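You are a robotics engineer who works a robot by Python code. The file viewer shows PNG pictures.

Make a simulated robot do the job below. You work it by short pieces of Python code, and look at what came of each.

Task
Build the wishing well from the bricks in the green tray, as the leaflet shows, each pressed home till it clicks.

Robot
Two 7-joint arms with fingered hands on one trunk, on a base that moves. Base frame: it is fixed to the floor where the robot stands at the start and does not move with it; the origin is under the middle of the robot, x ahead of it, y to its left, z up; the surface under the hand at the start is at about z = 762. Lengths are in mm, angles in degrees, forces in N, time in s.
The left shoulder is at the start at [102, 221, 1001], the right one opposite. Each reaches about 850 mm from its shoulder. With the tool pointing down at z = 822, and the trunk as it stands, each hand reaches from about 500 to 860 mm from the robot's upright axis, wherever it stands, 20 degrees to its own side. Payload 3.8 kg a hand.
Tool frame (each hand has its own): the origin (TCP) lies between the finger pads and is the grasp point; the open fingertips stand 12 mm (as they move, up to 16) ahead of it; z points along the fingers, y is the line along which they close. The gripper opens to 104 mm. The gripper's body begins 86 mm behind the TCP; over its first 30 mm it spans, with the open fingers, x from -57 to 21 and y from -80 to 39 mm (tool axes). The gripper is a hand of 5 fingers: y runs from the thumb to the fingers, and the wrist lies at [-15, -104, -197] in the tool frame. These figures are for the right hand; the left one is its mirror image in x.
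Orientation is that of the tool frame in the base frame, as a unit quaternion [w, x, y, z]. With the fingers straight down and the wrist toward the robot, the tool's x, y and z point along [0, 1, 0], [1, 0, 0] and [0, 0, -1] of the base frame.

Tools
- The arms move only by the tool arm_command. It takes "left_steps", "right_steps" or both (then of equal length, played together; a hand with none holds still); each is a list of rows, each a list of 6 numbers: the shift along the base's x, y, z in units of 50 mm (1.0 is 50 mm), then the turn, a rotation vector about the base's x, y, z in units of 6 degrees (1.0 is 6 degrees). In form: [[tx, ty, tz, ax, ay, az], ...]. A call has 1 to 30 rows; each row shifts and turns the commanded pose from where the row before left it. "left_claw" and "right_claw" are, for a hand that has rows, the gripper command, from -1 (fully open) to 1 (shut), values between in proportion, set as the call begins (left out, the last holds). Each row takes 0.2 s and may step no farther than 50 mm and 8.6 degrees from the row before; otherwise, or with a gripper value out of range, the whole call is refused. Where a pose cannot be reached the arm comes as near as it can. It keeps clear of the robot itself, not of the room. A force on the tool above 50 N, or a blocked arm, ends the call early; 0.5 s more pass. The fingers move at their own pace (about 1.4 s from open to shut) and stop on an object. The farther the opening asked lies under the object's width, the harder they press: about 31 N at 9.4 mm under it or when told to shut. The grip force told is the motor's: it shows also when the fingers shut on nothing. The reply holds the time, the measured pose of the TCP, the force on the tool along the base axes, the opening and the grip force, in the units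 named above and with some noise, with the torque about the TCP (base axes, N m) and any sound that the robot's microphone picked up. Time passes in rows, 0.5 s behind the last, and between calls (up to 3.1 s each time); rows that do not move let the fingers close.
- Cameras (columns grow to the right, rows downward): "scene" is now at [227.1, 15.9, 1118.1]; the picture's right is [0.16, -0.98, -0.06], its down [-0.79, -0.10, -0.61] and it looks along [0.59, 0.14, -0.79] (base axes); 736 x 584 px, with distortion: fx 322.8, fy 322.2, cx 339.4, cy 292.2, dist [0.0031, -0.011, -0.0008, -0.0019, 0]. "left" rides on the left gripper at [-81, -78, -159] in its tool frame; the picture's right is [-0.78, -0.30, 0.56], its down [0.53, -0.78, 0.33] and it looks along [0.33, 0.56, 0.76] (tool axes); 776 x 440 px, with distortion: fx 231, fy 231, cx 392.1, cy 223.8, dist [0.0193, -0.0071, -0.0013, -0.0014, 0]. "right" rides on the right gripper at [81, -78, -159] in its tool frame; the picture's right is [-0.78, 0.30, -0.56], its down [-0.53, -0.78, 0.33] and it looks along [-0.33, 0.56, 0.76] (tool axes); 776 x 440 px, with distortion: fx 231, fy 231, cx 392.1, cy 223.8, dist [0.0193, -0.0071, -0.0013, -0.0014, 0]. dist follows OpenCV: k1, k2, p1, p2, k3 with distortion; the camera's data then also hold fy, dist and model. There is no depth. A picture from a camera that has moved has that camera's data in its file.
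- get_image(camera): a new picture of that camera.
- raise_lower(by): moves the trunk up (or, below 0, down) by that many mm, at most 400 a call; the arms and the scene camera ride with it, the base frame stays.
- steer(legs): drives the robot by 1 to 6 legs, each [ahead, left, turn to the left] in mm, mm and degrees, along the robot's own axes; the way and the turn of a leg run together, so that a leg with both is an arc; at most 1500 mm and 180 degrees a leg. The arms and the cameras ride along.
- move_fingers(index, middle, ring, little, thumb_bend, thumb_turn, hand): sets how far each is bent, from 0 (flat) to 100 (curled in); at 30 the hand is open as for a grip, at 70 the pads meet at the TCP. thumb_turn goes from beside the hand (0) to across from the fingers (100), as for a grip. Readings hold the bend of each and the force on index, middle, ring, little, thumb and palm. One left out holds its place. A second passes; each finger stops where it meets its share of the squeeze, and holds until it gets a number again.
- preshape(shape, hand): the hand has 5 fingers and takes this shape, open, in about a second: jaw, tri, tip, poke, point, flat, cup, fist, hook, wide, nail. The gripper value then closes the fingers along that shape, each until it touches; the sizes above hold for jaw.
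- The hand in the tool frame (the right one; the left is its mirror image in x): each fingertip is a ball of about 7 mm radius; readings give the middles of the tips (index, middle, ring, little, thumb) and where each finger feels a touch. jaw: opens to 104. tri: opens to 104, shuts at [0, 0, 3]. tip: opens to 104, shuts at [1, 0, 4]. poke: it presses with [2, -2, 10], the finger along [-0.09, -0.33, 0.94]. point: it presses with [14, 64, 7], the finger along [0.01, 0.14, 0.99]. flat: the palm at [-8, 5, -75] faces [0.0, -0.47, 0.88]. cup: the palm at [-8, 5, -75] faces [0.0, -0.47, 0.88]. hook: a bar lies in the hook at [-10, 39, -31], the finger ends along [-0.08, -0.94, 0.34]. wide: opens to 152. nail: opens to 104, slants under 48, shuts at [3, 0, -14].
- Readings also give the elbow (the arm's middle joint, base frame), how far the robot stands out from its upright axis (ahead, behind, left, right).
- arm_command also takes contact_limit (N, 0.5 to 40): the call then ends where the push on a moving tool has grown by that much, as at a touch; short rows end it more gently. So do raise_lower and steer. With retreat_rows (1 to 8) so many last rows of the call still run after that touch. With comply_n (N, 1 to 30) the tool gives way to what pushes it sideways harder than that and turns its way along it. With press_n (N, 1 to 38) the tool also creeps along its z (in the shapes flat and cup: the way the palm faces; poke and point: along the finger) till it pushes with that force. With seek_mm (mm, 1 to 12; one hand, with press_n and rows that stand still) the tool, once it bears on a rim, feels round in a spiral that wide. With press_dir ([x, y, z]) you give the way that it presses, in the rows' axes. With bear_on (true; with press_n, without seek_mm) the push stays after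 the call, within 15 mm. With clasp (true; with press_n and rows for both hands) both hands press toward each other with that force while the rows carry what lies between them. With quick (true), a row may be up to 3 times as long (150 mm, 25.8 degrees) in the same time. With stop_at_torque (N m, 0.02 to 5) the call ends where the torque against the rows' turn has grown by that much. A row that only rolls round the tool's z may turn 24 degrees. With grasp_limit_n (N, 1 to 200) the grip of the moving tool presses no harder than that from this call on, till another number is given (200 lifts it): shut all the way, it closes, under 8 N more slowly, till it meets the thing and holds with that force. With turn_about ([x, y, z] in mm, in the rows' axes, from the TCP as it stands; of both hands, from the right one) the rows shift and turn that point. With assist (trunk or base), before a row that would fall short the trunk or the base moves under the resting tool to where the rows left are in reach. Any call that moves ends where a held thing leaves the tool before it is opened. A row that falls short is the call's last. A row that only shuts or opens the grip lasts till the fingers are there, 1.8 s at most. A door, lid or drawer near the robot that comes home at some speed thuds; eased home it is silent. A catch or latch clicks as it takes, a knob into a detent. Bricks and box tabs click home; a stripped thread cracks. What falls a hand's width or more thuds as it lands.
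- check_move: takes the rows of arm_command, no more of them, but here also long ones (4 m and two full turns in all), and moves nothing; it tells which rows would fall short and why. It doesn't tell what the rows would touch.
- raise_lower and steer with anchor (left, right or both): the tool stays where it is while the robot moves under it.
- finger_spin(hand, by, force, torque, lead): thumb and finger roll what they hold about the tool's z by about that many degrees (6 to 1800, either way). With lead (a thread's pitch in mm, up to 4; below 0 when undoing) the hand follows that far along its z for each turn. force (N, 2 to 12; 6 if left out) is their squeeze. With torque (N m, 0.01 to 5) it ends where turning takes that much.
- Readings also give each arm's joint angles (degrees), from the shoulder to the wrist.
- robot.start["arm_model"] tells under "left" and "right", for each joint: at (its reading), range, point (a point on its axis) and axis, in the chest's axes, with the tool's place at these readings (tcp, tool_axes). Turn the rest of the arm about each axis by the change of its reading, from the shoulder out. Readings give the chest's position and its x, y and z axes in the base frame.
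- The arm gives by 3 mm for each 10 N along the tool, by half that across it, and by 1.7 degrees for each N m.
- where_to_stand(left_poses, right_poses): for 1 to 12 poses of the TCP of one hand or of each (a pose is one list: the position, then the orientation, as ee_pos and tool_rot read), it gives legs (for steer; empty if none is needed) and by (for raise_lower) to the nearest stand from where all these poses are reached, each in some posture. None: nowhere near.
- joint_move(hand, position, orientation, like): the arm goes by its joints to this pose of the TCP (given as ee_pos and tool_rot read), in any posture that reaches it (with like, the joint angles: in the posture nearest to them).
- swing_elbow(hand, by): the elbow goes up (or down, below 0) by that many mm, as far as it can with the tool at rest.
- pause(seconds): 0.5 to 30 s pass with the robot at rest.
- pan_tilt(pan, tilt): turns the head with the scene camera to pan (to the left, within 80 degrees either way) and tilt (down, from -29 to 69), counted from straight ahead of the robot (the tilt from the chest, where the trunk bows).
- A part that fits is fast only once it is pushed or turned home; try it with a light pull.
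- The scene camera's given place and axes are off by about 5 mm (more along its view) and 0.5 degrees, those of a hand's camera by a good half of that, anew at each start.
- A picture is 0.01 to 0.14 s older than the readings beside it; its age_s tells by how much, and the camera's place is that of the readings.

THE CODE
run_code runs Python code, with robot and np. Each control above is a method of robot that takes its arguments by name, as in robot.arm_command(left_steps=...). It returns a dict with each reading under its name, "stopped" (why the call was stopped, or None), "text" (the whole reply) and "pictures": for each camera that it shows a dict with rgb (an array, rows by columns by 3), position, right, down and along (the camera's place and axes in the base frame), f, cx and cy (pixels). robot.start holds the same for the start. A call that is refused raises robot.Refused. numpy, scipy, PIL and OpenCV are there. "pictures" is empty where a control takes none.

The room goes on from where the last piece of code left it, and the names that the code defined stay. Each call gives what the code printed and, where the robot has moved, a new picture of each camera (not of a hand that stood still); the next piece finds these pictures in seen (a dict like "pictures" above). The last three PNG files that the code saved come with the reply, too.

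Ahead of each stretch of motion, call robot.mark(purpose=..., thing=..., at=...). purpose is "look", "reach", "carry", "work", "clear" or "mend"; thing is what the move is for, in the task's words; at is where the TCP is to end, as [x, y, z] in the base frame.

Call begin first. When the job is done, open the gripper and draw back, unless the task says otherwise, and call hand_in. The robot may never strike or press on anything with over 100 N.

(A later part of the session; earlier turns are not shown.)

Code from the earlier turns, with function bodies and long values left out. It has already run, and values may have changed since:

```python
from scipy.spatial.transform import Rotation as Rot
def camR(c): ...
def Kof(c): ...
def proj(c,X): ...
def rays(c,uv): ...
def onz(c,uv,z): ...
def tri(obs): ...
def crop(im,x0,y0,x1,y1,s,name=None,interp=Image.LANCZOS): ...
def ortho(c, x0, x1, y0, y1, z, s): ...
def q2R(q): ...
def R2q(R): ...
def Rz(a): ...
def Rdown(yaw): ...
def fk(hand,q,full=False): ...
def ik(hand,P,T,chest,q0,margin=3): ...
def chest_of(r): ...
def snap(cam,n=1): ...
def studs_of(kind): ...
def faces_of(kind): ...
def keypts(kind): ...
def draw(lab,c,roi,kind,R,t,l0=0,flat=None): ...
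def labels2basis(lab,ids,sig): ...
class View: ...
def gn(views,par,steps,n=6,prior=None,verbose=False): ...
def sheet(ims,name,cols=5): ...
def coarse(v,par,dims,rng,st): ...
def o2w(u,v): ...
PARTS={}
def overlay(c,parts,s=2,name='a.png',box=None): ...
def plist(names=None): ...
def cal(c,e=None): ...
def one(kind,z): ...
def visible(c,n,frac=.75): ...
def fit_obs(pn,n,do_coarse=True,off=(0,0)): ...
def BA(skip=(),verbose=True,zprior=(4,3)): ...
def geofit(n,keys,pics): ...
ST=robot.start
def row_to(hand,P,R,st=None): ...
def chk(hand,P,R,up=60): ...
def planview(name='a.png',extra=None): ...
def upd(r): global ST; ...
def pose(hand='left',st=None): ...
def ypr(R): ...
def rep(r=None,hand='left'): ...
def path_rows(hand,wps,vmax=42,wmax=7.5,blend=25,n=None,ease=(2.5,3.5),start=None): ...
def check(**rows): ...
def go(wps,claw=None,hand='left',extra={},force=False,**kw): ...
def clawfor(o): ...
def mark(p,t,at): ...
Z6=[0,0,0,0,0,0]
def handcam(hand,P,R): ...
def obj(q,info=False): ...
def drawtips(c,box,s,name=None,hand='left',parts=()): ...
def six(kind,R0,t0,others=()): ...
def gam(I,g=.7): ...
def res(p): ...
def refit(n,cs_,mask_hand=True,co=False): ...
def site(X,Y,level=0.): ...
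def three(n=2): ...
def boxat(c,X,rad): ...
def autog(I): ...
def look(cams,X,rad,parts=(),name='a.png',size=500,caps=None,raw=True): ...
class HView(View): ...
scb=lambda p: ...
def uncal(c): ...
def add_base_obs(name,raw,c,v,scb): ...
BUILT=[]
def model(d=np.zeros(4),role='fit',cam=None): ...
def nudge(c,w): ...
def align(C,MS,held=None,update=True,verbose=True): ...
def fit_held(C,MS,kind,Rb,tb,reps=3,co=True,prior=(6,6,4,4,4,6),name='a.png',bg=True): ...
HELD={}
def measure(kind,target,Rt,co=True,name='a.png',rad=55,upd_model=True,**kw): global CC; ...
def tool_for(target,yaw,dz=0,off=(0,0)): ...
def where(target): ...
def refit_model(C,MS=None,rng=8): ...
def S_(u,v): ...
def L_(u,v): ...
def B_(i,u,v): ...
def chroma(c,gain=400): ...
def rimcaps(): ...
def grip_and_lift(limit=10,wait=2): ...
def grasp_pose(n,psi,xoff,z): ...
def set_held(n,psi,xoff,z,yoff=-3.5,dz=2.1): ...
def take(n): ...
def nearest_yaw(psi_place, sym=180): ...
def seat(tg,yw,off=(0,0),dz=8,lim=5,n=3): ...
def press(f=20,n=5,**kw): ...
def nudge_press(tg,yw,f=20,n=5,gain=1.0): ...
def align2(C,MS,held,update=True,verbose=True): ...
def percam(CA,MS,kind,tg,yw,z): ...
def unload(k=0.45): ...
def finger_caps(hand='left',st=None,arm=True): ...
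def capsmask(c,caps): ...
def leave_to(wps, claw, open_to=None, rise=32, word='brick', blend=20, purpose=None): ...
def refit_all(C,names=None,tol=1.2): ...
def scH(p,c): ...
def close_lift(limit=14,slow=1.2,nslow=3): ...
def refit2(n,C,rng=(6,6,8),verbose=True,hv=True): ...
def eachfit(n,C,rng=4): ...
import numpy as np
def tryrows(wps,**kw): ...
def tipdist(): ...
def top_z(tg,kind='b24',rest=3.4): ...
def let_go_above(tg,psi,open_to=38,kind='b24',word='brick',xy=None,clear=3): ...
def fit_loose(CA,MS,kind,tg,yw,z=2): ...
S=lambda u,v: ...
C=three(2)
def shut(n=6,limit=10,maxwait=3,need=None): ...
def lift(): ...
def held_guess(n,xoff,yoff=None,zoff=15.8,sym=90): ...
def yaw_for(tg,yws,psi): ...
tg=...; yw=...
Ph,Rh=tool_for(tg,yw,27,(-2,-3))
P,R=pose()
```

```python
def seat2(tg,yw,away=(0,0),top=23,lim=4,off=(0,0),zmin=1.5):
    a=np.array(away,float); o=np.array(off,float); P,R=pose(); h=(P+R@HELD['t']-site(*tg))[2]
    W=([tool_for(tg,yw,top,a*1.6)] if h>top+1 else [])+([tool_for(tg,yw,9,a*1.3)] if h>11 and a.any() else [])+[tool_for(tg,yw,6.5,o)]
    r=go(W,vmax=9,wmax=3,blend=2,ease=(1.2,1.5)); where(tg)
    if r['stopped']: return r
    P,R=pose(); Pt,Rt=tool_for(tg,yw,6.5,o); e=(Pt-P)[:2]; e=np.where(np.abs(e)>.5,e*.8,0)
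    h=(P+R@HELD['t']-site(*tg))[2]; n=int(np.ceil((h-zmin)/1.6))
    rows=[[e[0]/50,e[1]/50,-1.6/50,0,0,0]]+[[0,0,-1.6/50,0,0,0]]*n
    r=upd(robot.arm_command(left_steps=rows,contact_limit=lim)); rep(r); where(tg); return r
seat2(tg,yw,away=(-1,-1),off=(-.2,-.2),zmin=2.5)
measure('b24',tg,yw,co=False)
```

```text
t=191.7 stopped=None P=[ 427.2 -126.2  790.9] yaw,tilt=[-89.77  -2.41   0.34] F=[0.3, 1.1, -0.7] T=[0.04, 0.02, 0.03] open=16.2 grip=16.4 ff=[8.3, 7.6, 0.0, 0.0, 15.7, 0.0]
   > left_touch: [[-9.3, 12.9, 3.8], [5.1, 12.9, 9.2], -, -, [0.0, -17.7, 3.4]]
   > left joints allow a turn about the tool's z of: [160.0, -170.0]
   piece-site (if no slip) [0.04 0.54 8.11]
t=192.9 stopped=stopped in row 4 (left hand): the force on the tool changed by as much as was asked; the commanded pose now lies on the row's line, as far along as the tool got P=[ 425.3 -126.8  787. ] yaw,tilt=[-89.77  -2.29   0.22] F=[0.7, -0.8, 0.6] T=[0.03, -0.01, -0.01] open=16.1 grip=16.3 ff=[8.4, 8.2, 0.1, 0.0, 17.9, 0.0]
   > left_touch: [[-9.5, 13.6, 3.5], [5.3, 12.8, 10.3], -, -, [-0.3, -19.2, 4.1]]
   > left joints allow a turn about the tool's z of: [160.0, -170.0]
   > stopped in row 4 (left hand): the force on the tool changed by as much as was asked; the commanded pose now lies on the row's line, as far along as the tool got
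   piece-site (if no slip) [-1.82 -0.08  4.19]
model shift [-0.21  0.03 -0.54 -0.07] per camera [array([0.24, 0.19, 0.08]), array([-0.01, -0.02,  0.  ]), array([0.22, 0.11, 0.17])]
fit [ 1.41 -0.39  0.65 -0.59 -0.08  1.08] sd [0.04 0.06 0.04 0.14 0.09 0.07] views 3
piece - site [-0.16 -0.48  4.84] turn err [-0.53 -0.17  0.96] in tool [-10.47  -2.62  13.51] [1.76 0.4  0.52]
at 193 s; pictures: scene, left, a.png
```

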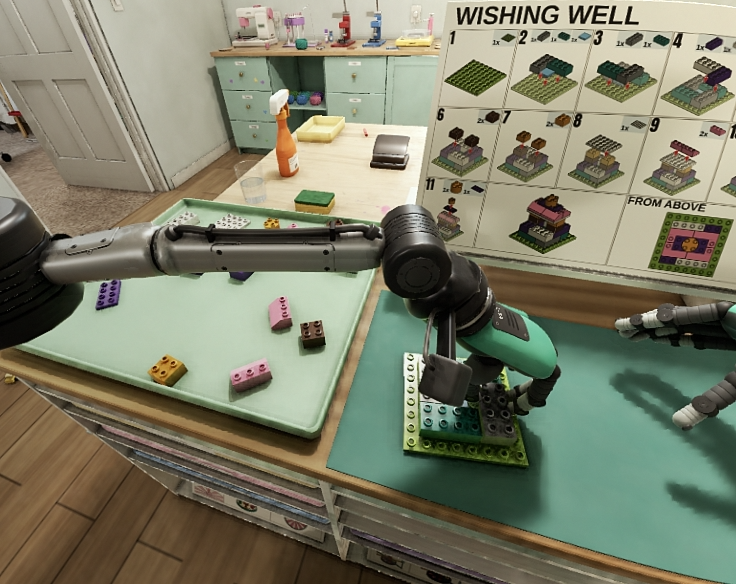

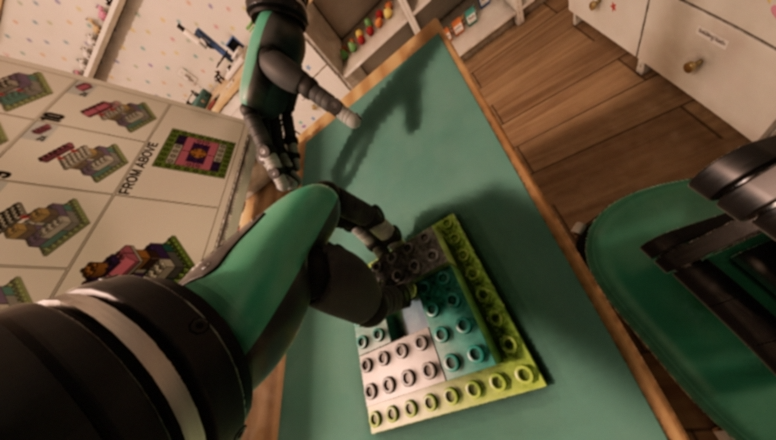

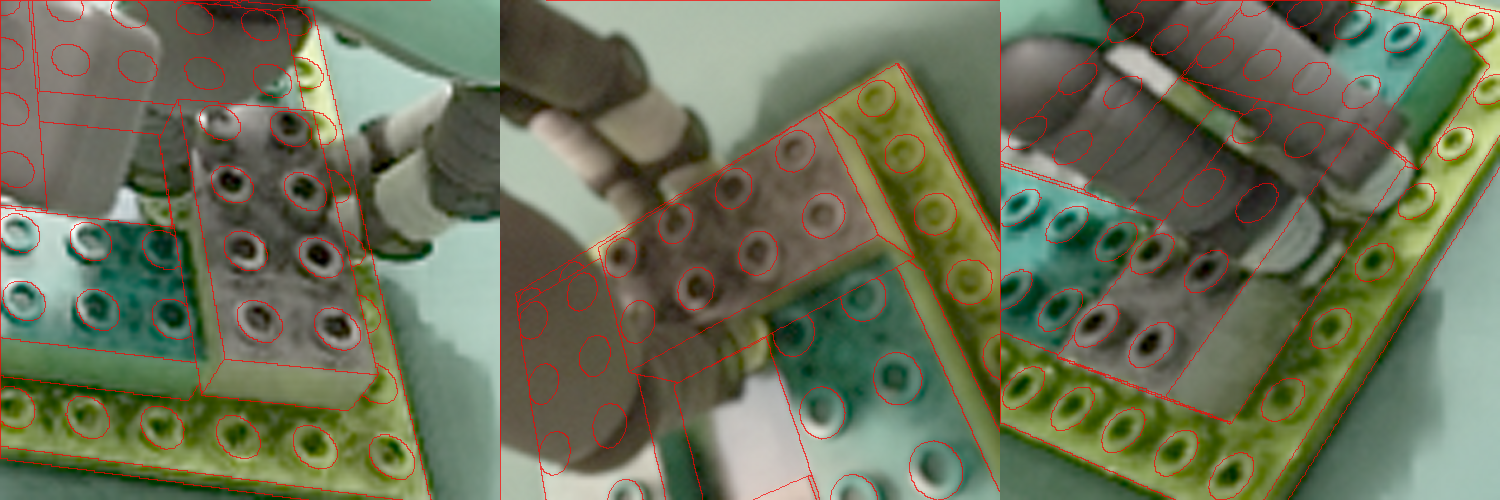

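```python
def above_xy(tg,psi,fwd=4): 
    d=Rz(psi)@[fwd,0,0]; return (tg[0]+d[0],tg[1]+d[1])
T=let_go_above(tg,-90,word='grey 2x4 brick',xy=above_xy(tg,-90,3.5),clear=4)
C=three(2); MS=[capsmask(c,finger_caps()) for c in C]
CA=align2(C,MS,('b24',Rz(yw+PARTS['base']['p'][3]),site(*tg)+[0,0,3.4]))
fit_loose(CA,MS,'b24',tg,yw,3.4); print(T,site(*tg))
```

```text
t=195.9 stopped=None P=[ 416.2 -128.2  811.4] yaw,tilt=[-91.38  -0.12  -0.11] F=[0.0, -0.4, 0.1] T=[0.0, -0.01, -0.05] open=38.5 grip=0.0 ff=[0.0, 0.0, 0.0, 0.0, 0.0, 0.0]
   > left joints allow a turn about the tool's z of: [160.0, -180.0]
model shift [ 0.04  0.03 -0.42  0.08] per camera [array([0.25, 0.19, 0.09]), array([-0.13, -0.05, -0.05]), array([0.22, 0.05, 0.11])]
   per camera [array([-0.02, -0.29, -3.29, -0.17]), array([ 0.22,  0.77,  0.42, -0.02]), array([ 0.08, -0.07, -1.99,  0.21])]
fit [ 0.46  0.47  0.61  2.91 -0.31 -0.23] sd [0.04 0.07 0.05 0.16 0.11 0.07] views 3
piece - site [0.45 0.48 4.01] turn [ 2.91 -0.31 -0.23]
[ 414.86 -127.78  811.3 ] [ 415.02 -124.27  768.6 ]
at 196 s; pictures: scene, left, a.png
```

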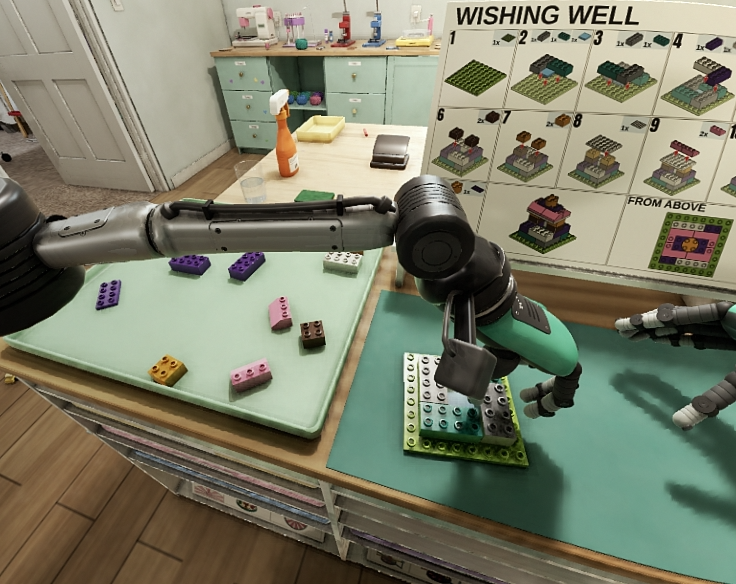

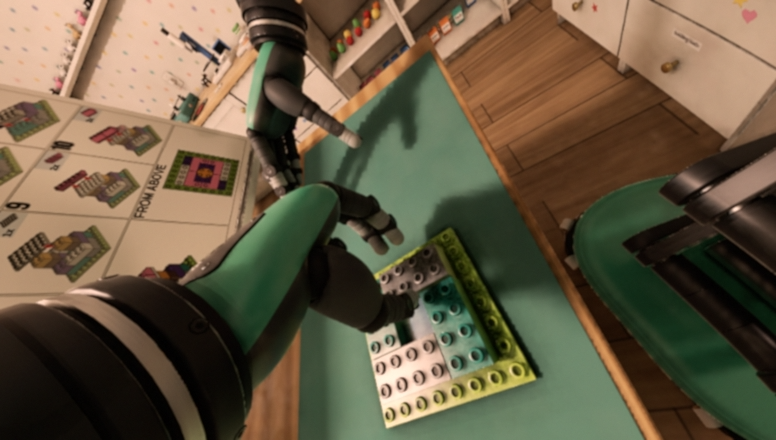

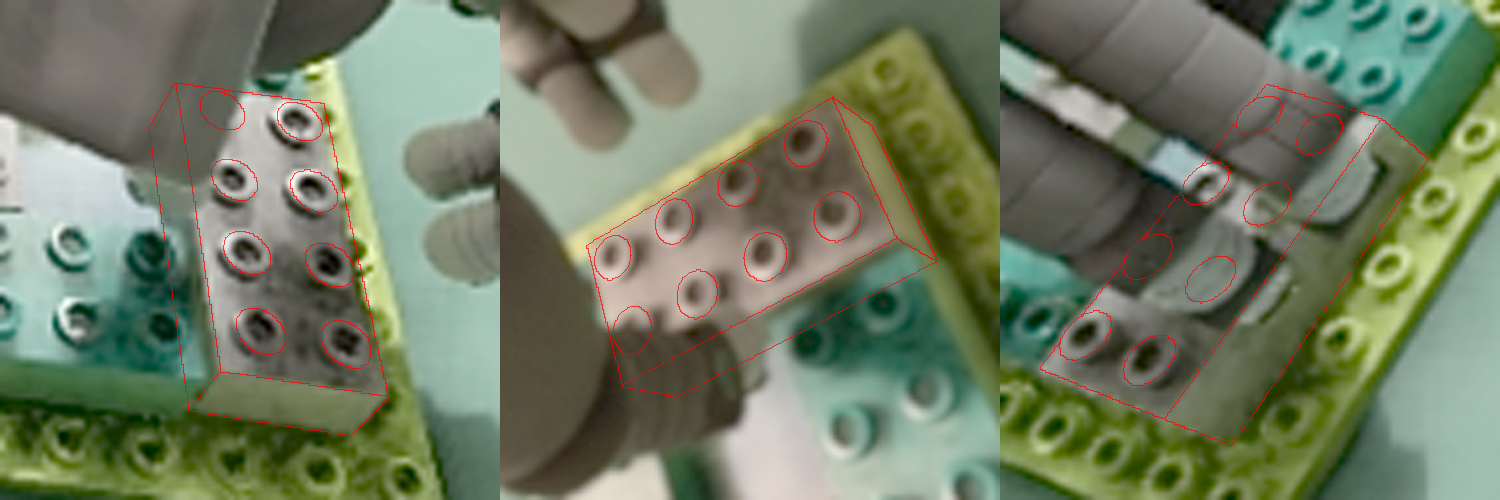

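```python
def top_press(tg,word,f=29,kind='b24',n=8):
    P,R=pose(); mark('work',word,np.r_[P[:2],top_z(tg,kind)-5])
    r=upd(robot.arm_command(left_steps=[Z6]*n,left_claw=1,grasp_limit_n=10,press_n=f,press_dir=[0,0,-1])); rep(r); print(ST['left_fingertips']); return r
def check_piece(kind,tg,yw,z=1):
    C=three(2); MS=[capsmask(c,finger_caps()) for c in C]
    CA=align2(C,MS,(kind,Rz(yw+PARTS['base']['p'][3]),site(*tg)+[0,0,z]),verbose=False)
    return fit_loose(CA,MS,kind,tg,yw,z)
r=top_press(tg,'grey 2x4 brick')
check_piece('b24',tg,yw)
```

```text
t=199.6 stopped=None P=[ 416.4 -133.5  802.6] yaw,tilt=[-91.26  -1.38  -0.21] F=[0.0, -6.0, 28.4] T=[-0.17, 0.16, 0.03] open=0.1 grip=10.0 ff=[29.9, 0.1, 0.0, 0.0, 0.0, 0.0]
   > left_mean force: [-0.14, -4.21, 19.62]
   > left_touch: [[-6.2, 3.3, 9.6], -, -, -, -]
   > right_mean force: [0.13, -0.29, 0.05]
   > left joints allow a turn about the tool's z of: [160.0, -170.0]
[[-7.3, 0.6, 3.4], [9.2, 1.0, 3.1], [25.1, -4.9, -65.2], [37.3, -5.0, -71.0], [0.8, -5.0, 1.3]]
fit [ 1.2   0.21  1.04  4.95 -1.67  0.5 ] sd [0.06 0.08 0.07 0.19 0.15 0.1 ] views 3
piece - site [1.2  0.23 2.04] turn [ 4.95 -1.67  0.5 ]
at 200 s; pictures: scene, left, a.png
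```

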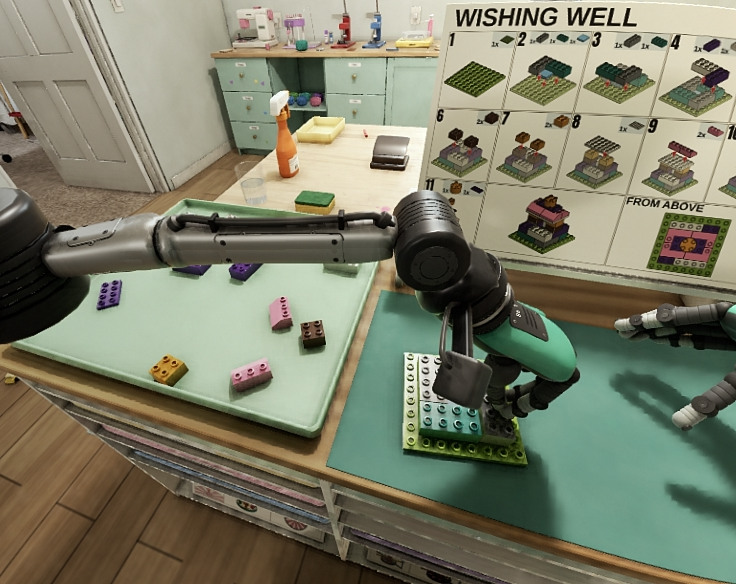

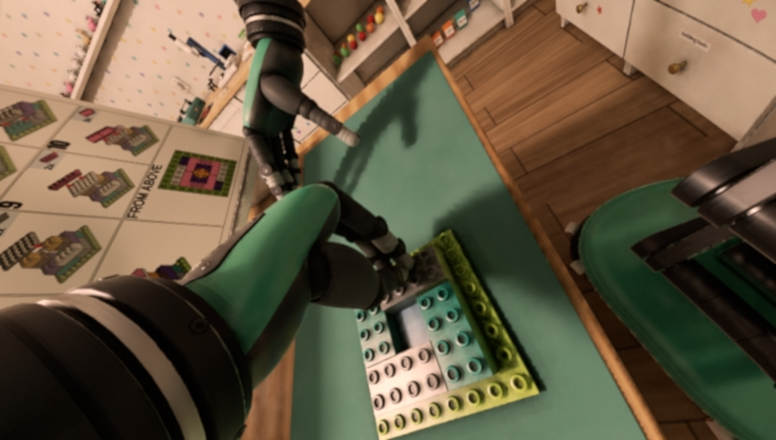

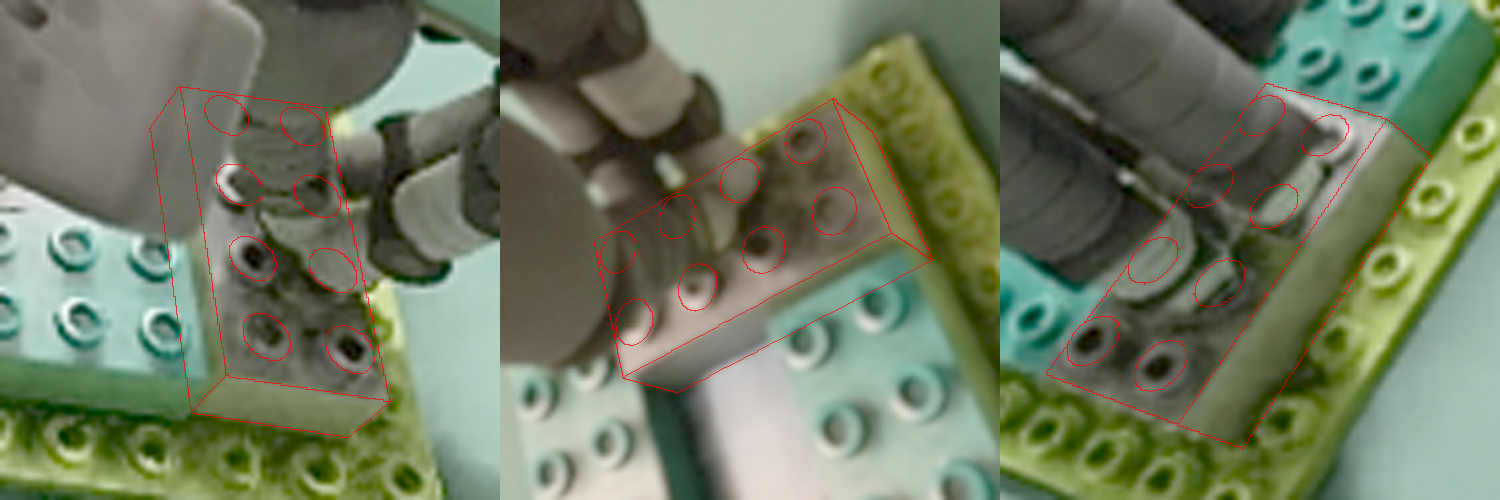

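```python
P,R=pose(); T=site(*tg); print(T)
mark('mend','grey 2x4 brick',np.r_[T[:2],801])
# commanded pose lies at about (414.9,-127.8) and ~13 mm under the hand
rows=[[0,0,.14,0,0,0],[0,0,.16,0,0,0],[0,.05,.06,0,0,0],[0,.06,0,0,0,0]]
r=upd(robot.arm_command(left_steps=rows)); rep(r)
r=press(30,n=6); print(ST['left_fingertips'])
check_piece('b24',tg,yw)
```

```text
[ 414.87 -124.2   768.6 ]
t=200.7 stopped=None P=[ 416.6 -122.7  807. ] yaw,tilt=[-91.38  -0.12  -0.11] F=[-0.1, -0.1, -0.3] T=[-0.01, 0.01, -0.01] open=0.1 grip=10.3 ff=[0.1, 0.0, 0.0, 0.0, 0.0, 0.1]
   > left joints allow a turn about the tool's z of: [160.0, -180.0]
t=202.1 stopped=None P=[ 414.9 -121.3  802.1] yaw,tilt=[-91.15  -0.58  -0.68] F=[-1.0, 8.1, 31.1] T=[0.27, -0.09, 0.04] open=0.1 grip=9.6 ff=[0.1, 0.0, 0.0, 0.1, 40.3, 0.0]
   > left_mean force: [-1.08, 4.91, 19.82]
   > left_touch: [-, -, -, -, [3.9, -5.3, 8.0]]
   > right_mean force: [-0.02, -0.23, -0.22]
   > left joints allow a turn about the tool's z of: [160.0, -170.0]
   > heard: click
[[-8.8, 0.7, 3.8], [9.3, 2.6, 3.6], [25.1, -4.9, -65.2], [37.3, -5.0, -71.0], [0.6, -3.9, 2.6]]
fit [ 1.17 -1.05 -0.84 -3.2  -1.07 -0.16] sd [0.07 0.1  0.08 0.25 0.17 0.12] views 3
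piece - site [ 1.19 -1.03  0.16] turn [-3.2  -1.07 -0.16]
at 202 s; pictures: scene, left, a.png
```

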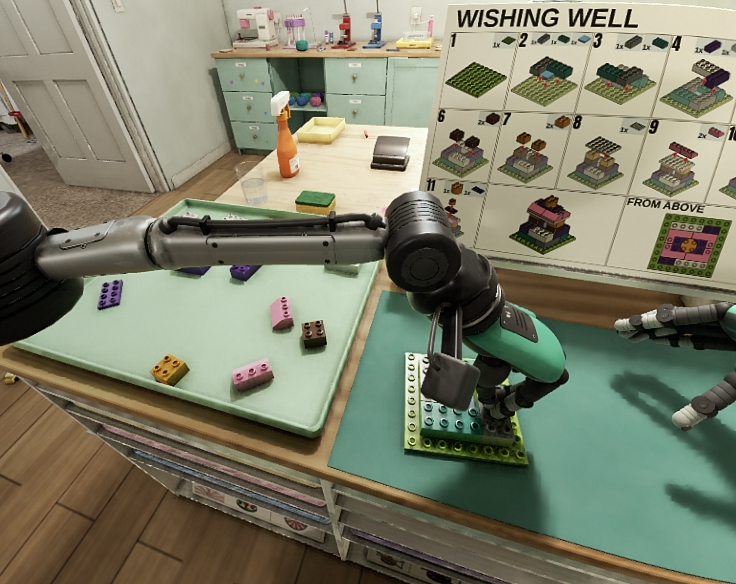

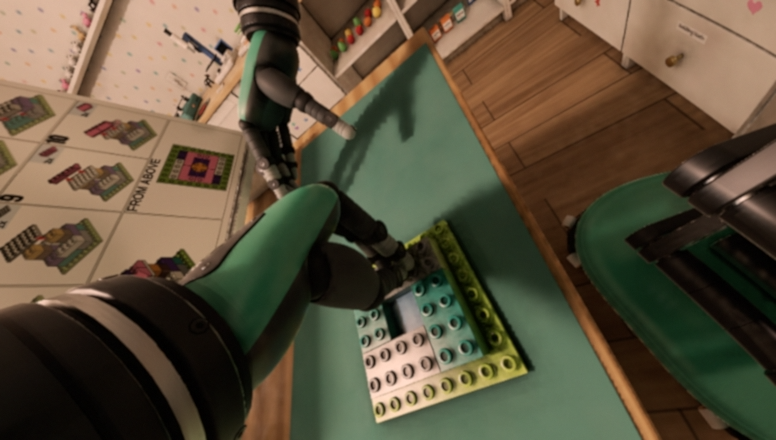

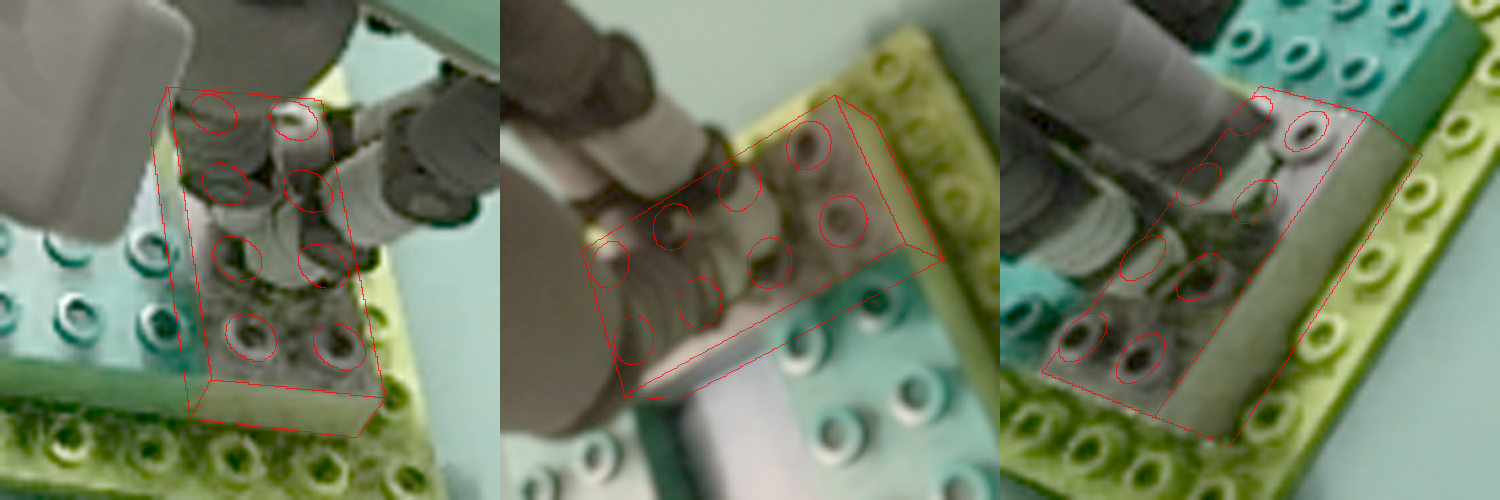

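```python
BUILT.append(('C','b24',-16,-32,0,0)); take('grey1')
def rise_off(word,dz=21):
    P,R=pose(); mark('clear',word,P+[0,0,dz-10]); k=dz/50/3
    r=upd(robot.arm_command(left_steps=[[0,0,k,0,0,0]]*3)); rep(r)
def fetch(n,psi,xoff,word,z=781.0,opening=44,via=None,yoff=1.0,zc=None,first=None):
    Pg,Rg=grasp_pose(n,psi,xoff,z); Pg=Pg-Rg@[0,yoff,0]; P,R=pose(); mark('reach',word,Pg)
    zc=zc or max(P[2]+22,832)
    d=Pg-P; d[2]=0; u=d/np.linalg.norm(d)
    W=[(np.r_[P[:2]+u[:2]*6,zc-4],R)]+(via or [])+[(np.r_[Pg[:2]-u[:2]*22,max(826,zc-25)],Rg),(np.r_[Pg[:2],805],Rg),(Pg,Rg)]
    r=go(W,claw=clawfor(opening),extra=dict(grasp_limit_n=200),blend=14)
    global C
    C=three(2); E=eachfit(n,C[:2]); look(C,PARTS[n]['p'][:3]+[0,0,15],65,plist([n]),name='a.png',size=500,raw=False); return E
rise_off('grey 2x4 brick',22)
PARTS['purple1']['p'][[0,1,3]]=[656.4,248.5,-18.6]
E=fetch('purple1',-108.6,0,'purple 2x4 brick')
MS=[capsmask(c,finger_caps()) for c in C]
look([C[0],C[2]],site(0,0,15),70,model(),name='b.png',size=700,raw=True)
```

```text
t=203.2 stopped=None P=[ 415.2 -122.8  809.3] yaw,tilt=[-91.26  -0.23  -0.11] F=[0.7, -0.4, 0.4] T=[0.0, 0.01, 0.01] open=0.1 grip=9.8 ff=[0.1, 0.1, 0.1, 0.0, 0.1, 0.0]
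   > left joints allow a turn about the tool's z of: [160.0, -180.0]
t=206.6 stopped=None P=[657.3 248.  779.2] yaw,tilt=[-108.53    0.      0.  ] F=[-0.2, 0.2, 0.1] T=[-0.01, 0.01, -0.01] open=44.2 grip=0.1 ff=[0.1, 0.1, 0.1, 0.1, 0.1, 0.1]
   > left joints allow a turn about the tool's z of: [0.0, -240.0]
purple1 scene [655.78 248.2  -19.24] in tool [-1.51  0.29 11.88]
purple1 left [655.8  243.23 -21.11] in tool [ 0.1   5.   11.88]
at 207 s; pictures: scene, left, a.png, b.png
```

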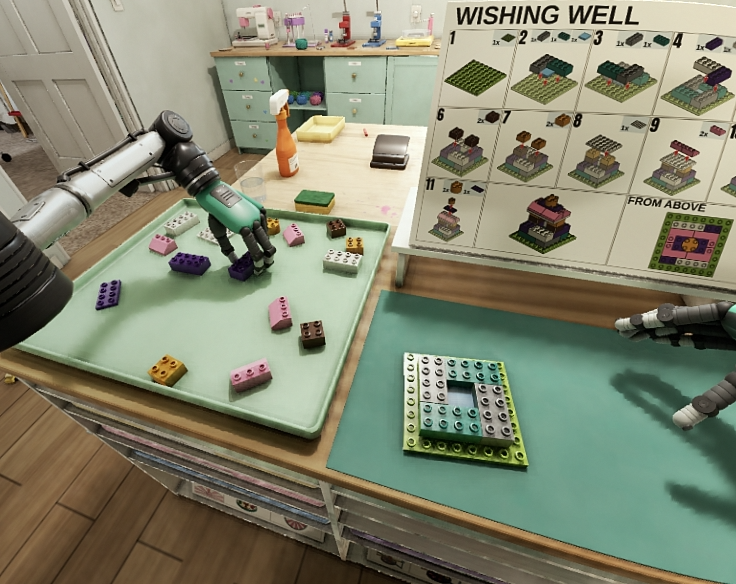

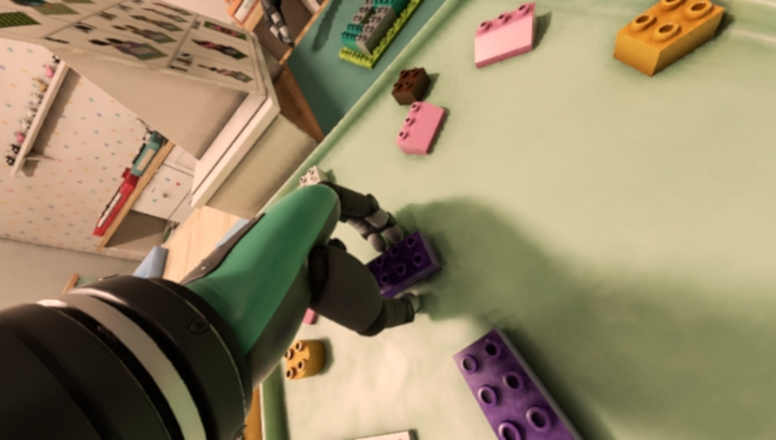

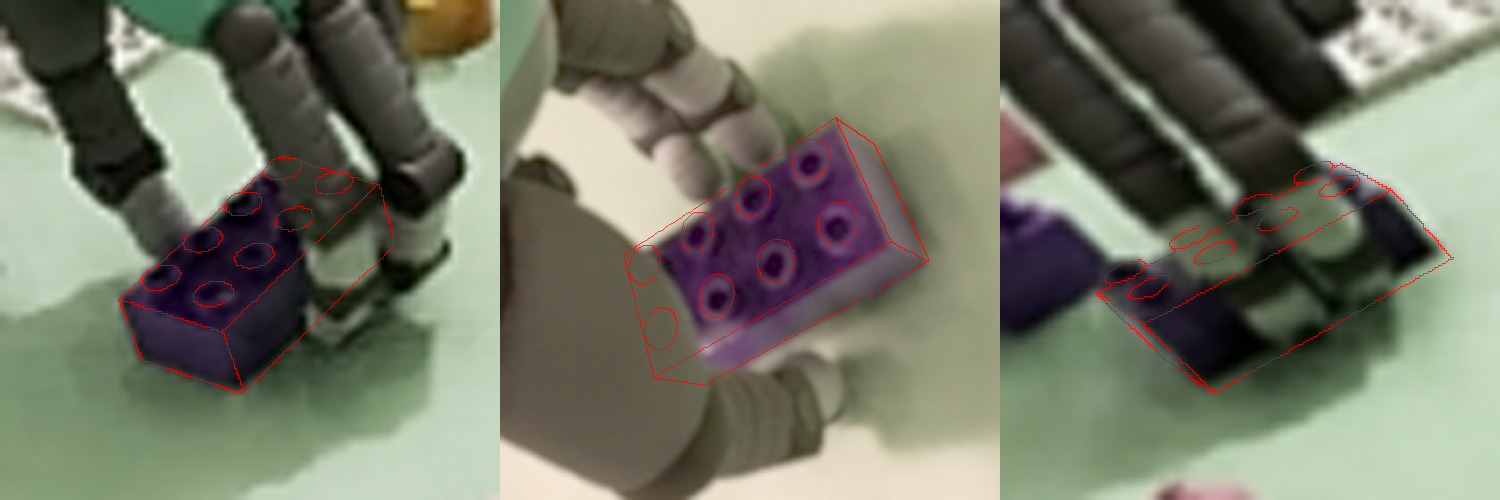

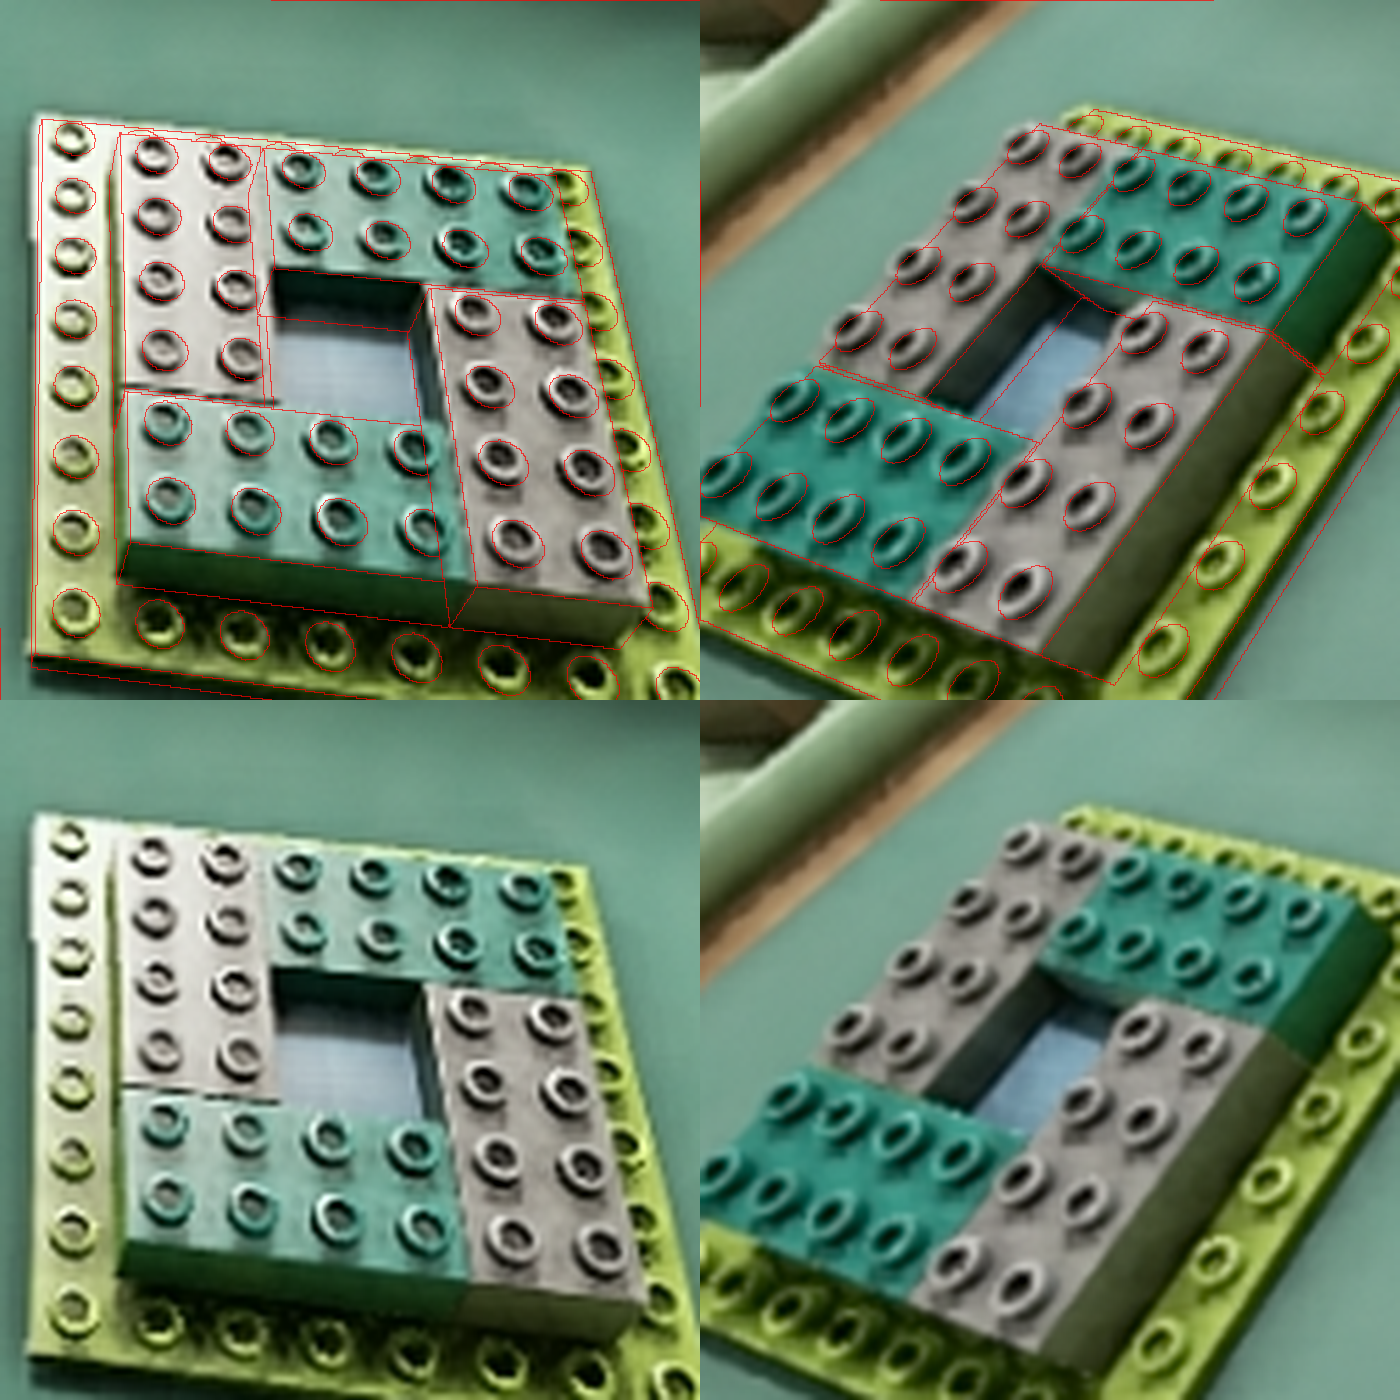

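```python
def shut(n=6,limit=10,maxwait=3,d=(0,0,0),turn=0):
    first=[[d[0]/50,d[1]/50,d[2]/50,0,0,turn/6]]
    r=upd(robot.arm_command(left_steps=first+[Z6]*(n-1),left_claw=1,grasp_limit_n=limit)); rep(r); print('tipdist',tipdist(),np.array(ST['left_fingertips'])[[0,1,4],1])
    for k in range(maxwait):
        if ST['left_grip_force']>.6*limit: return True
        r=upd(robot.pause(seconds=0.5)); rep(r); print('tipdist',tipdist(),np.array(ST['left_fingertips'])[[0,1,4],1])
    return ST['left_grip_force']>.6*limit
def carry(n,tg,yws,psi,word,xoff=0,hover=13,off=(0,0),via=None,limit=16):
    global yw
    zoff=pose()[0][2]-767.3+1.2
    held_guess(n,xoff,zoff=zoff); yw=yaw_for(tg,yws,psi); mark('carry',word,tool_for(tg,yw,3)[0])
    if not lift(): print('NOT HELD'); return False
    held_guess(n,xoff,zoff=zoff)
    Ph,Rh=tool_for(tg,yw,hover,off); P,R=pose(); d=Ph-P; d[2]=0; u=d/np.linalg.norm(d); zc=max(Ph[2]+20,P[2]+22)
    go([(np.r_[P[:2]+u[:2]*45,min(zc,P[2]+35)],R)]+(via or [])+[(np.r_[Ph[:2]-u[:2]*75,zc+4],Rh),(np.r_[Ph[:2]-u[:2]*4,Ph[2]+16],Rh),(Ph,Rh)],claw=1,extra=dict(grasp_limit_n=limit),blend=14)
    measure(HELD['kind'],tg,yw); return True
tg=(16,-32,19.2)
if shut(d=(-.8,.3,2.0)): carry('purple1',tg,(0,180),-90,'purple 2x4 brick',xoff=-.6)
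```

```text
t=208.3 stopped=None P=[656.9 248.4 782.1] yaw,tilt=[-108.53    0.11   -0.02] F=[0.2, -0.5, 0.1] T=[-0.03, -0.03, 0.01] open=27.1 grip=10.3 ff=[4.7, 4.5, 0.0, 0.0, 9.4, 0.0]
   > left_mean force: [0.07, -0.26, 0.18]
   > left_touch: [[-7.9, 14.6, 3.9], [7.9, 14.6, 4.2], -, -, [-0.6, -15.6, 3.0]]
   > right_mean force: [-0.03, -0.27, 0.0]
   > left joints allow a turn about the tool's z of: [0.0, -240.0]
tipdist 42.35 [ 20.5  20.  -22.1]
t=209.3 stopped=None P=[656.8 249.4 807.6] yaw,tilt=[-108.53    0.11   -0.02] F=[0.6, 0.7, 0.1] T=[0.02, 0.0, 0.01] open=26.7 grip=10.3 ff=[4.7, 4.6, 0.0, 0.0, 9.2, 0.1]
   > left_touch: [[-7.5, 15.5, 3.9], [8.2, 15.0, 3.8], -, -, [-0.7, -15.7, 3.3]]
   > left joints allow a turn about the tool's z of: [0.0, -240.0]
tipdist 42.35
t=212.6 stopped=None P=[ 446.6 -127.3  818.1] yaw,tilt=[-91.38   0.     0.23] F=[-0.4, -0.3, -0.2] T=[0.01, 0.04, 0.0] open=25.8 grip=16.6 ff=[7.6, 7.8, 0.0, 0.1, 15.4, 0.0]
   > left_touch: [[-8.5, 14.5, 3.7], [9.3, 15.3, 4.2], -, -, [0.0, -16.9, 2.7]]
   > left joints allow a turn about the tool's z of: [130.0, -180.0]
model shift [ 0.07  0.68  1.36 -0.03] per camera [array([-0.01, -0.07,  0.01]), array([ 0.06,  0.18, -0.02]), array([-0.16, -0.13, -0.17])]
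fit [ 1.27  1.58  0.93  1.82 -0.26  0.2 ] sd [0.04 0.06 0.06 0.15 0.12 0.09] views 3
piece - site [ 0.77  0.11 15.23] turn err [ 1.82 -0.03  0.16] in tool [ 0.63 -3.24 15.06] [ 1.82  0.22 -0.21]
at 213 s; pictures: scene, left, a.png
```

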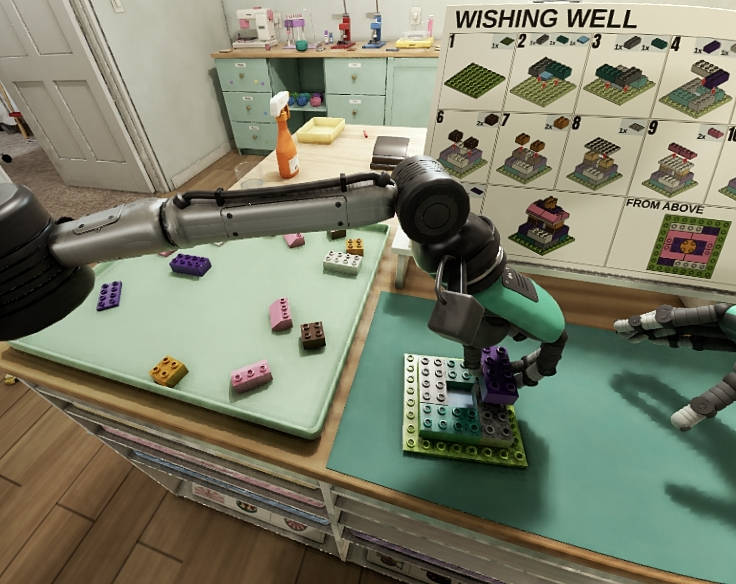

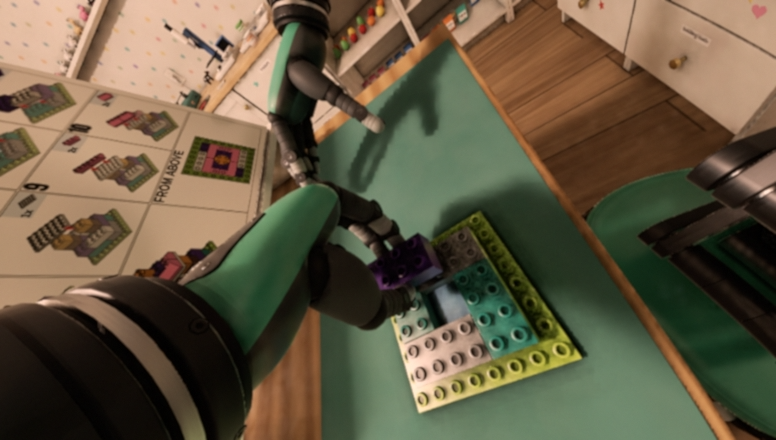

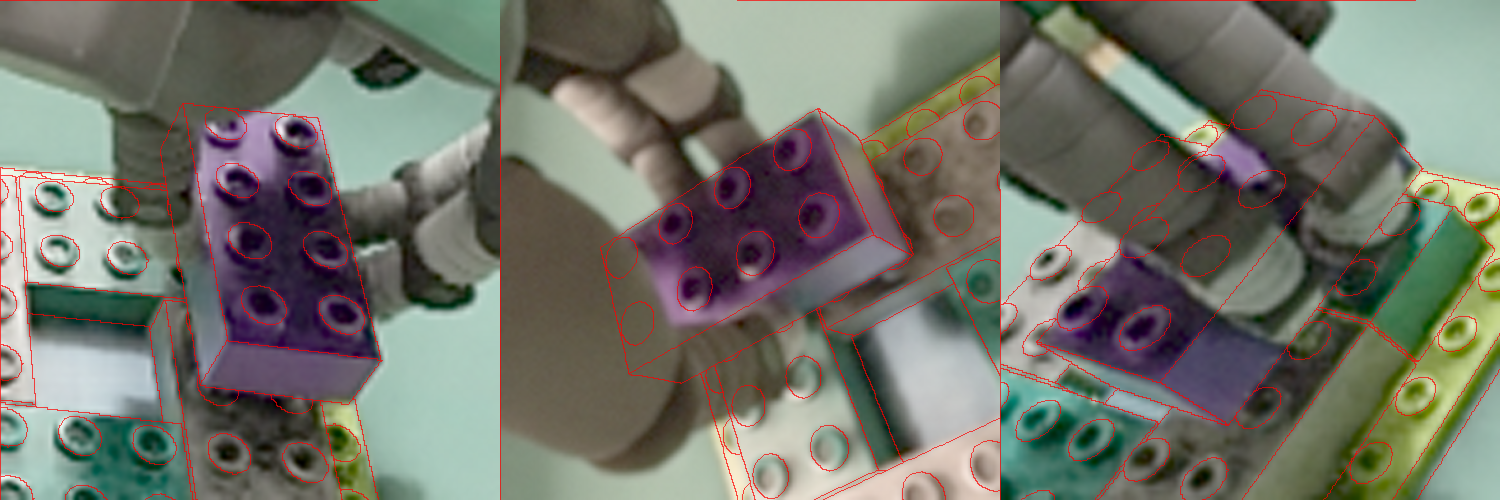

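```python
seat2(tg,yw,zmin=1.5)
measure('b24',tg,yw,co=False)
```

```text
t=213.5 stopped=None P=[ 447.5 -127.6  808.4] yaw,tilt=[-91.38  -1.94   0.25] F=[-1.2, 0.9, 0.5] T=[-0.01, 0.03, 0.0] open=25.8 grip=16.3 ff=[7.6, 7.8, 0.1, 0.0, 15.4, 0.1]
   > left_touch: [[-9.2, 15.1, 4.7], [9.4, 15.6, 3.5], -, -, [-0.2, -17.1, 3.0]]
   > left joints allow a turn about the tool's z of: [150.0, -180.0]
   piece-site (if no slip) [ 1.68 -0.68  5.43]
t=214.8 stopped=stopped in row 4 (left hand): the force on the tool changed by as much as was asked; the commanded pose now lies on the row's line, as far along as the tool got P=[ 445.9 -125.9  806.5] yaw,tilt=[-91.38  -1.83   0.25] F=[-0.4, 0.5, 0.2] T=[0.01, 0.01, 0.02] open=26.2 grip=16.3 ff=[7.8, 7.8, 0.0, 0.0, 15.7, 0.0]
   > left_touch: [[-9.4, 14.8, 3.8], [9.5, 15.4, 3.6], -, -, [0.2, -17.2, 2.7]]
   > left joints allow a turn about the tool's z of: [150.0, -180.0]
   > stopped in row 4 (left hand): the force on the tool changed by as much as was asked; the commanded pose now lies on the row's line, as far along as the tool got
   piece-site (if no slip) [0.04 1.01 3.54]
model shift [ 0.11 -0.53  0.93  0.04] per camera [array([ 0.08,  0.27, -0.03]), array([-0.04, -0.07,  0.  ]), array([-0.23,  0.23,  0.2 ])]
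fit [-1.19 -0.78  0.72  0.36 -0.    0.11] sd [0.04 0.06 0.05 0.15 0.11 0.08] views 3
piece - site [-1.28  0.71  4.26] turn err [ 0.35 -0.01  0.23] in tool [-0.54 -2.41 14.37] [ 2.18  0.22 -0.32]
at 215 s; pictures: scene, left, a.png
```

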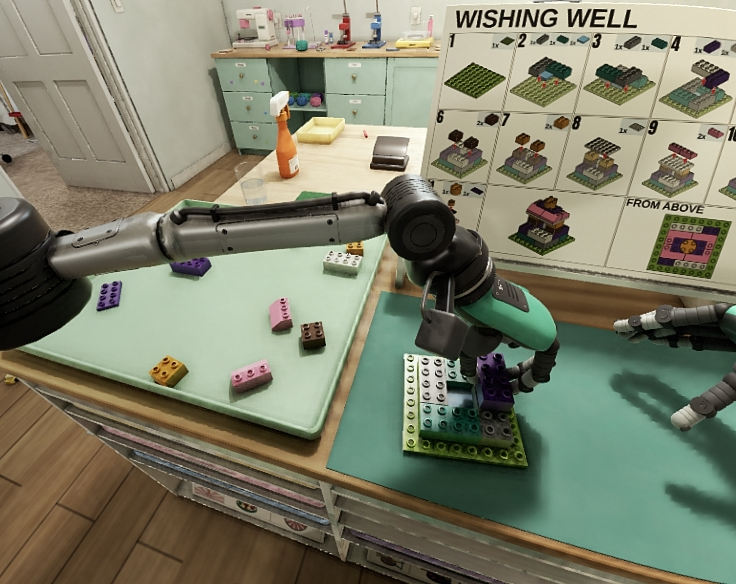

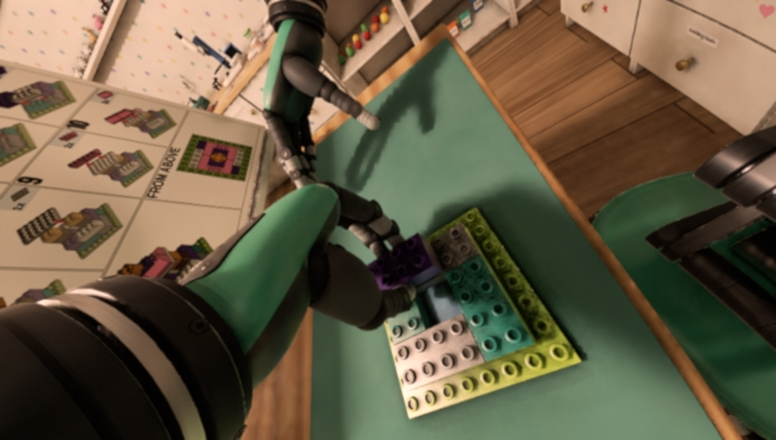

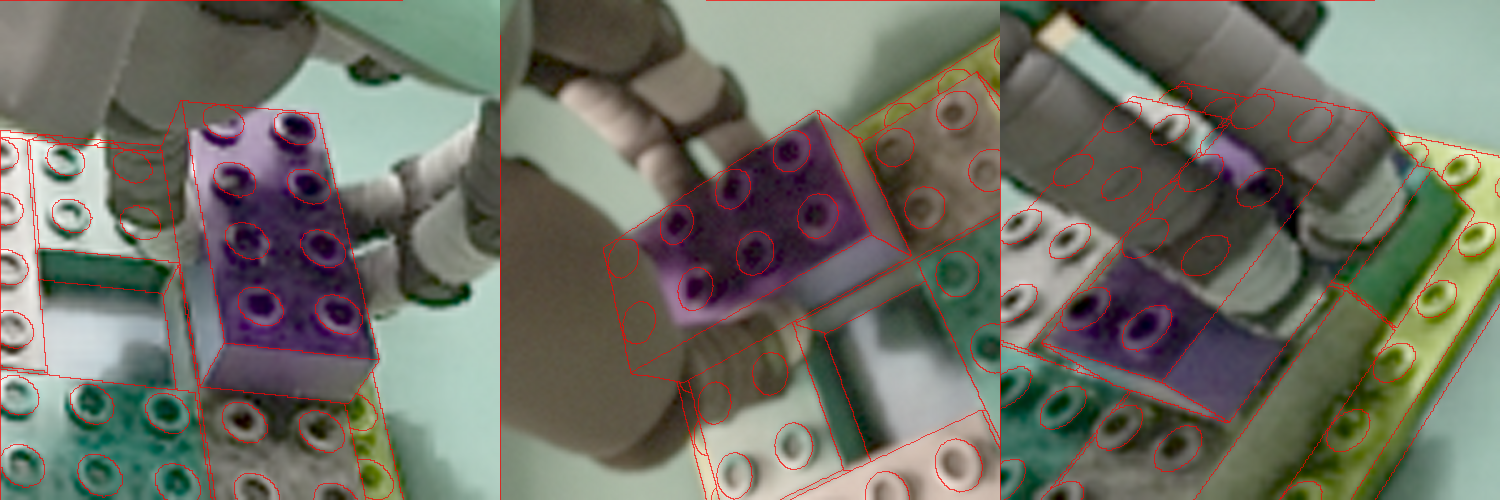

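```python
def home(tg,yw,word,f=24,n=5,gain=1.0):
    P,R=pose(); Pt,Rt=tool_for(tg,yw,0); e=(Pt-P)[:2]*gain; w=np.degrees(Rot.from_matrix(Rt@R.T).as_rotvec()); mark('work',word,Pt)
    w=np.array([0,0,w[2] if abs(w[2])>.6 else 0])
    if np.hypot(*e)>.6 or w.any():
        r=upd(robot.arm_command(left_steps=[[e[0]/50,e[1]/50,0,*(w/6)]])); rep(r)
    r=press(f,n); where(tg); return r
r=home(tg,yw,'purple 2x4 brick')
measure('b24',tg,yw,co=False)
```

```text
t=215.5 stopped=None P=[ 447.4 -126.3  807.3] yaw,tilt=[-91.49  -1.83   0.25] F=[-0.3, -0.3, 1.3] T=[0.0, -0.01, -0.04] open=24.1 grip=15.8 ff=[7.9, 7.0, 0.0, 0.0, 15.2, 0.0]
   > left_touch: [[-8.5, 14.4, 3.9], [9.8, 14.3, 2.8], -, -, [-0.3, -16.9, 3.3]]
   > left joints allow a turn about the tool's z of: [150.0, -180.0]
t=216.6 stopped=None P=[ 446.8 -127.1  803.7] yaw,tilt=[-91.38  -2.29  -0.2 ] F=[0.8, 2.3, 23.6] T=[0.22, -0.04, 0.04] open=26.8 grip=16.2 ff=[8.9, 9.4, 0.1, 0.0, 24.3, 0.0]
   > left_mean force: [0.25, 1.61, 15.62]
   > left_touch: [[-8.8, 14.3, 3.5], [9.3, 13.2, 2.6], -, -, [1.8, -18.9, 5.4]]
   > right_mean force: [0.01, 0.34, 0.06]
   > left joints allow a turn about the tool's z of: [150.0, -180.0]
   piece-site (if no slip) [-0.23 -0.58  1.44]
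model shift [ 0.29 -0.49 -0.19  0.07] per camera [array([ 0.08,  0.29, -0.03]), array([-0.01, -0.01,  0.01]), array([-0.07, -0.17, -0.21])]
fit [ 0.89  0.54  1.66  0.16 -0.19  0.29] sd [0.04 0.06 0.05 0.15 0.11 0.08] views 3
piece - site [0.3  0.45 3.1 ] turn err [ 0.04 -0.66  0.46] in tool [ 0.34 -2.9  12.7 ] [ 2.35  0.41 -0.6 ]
at 217 s; pictures: scene, left, a.png
```

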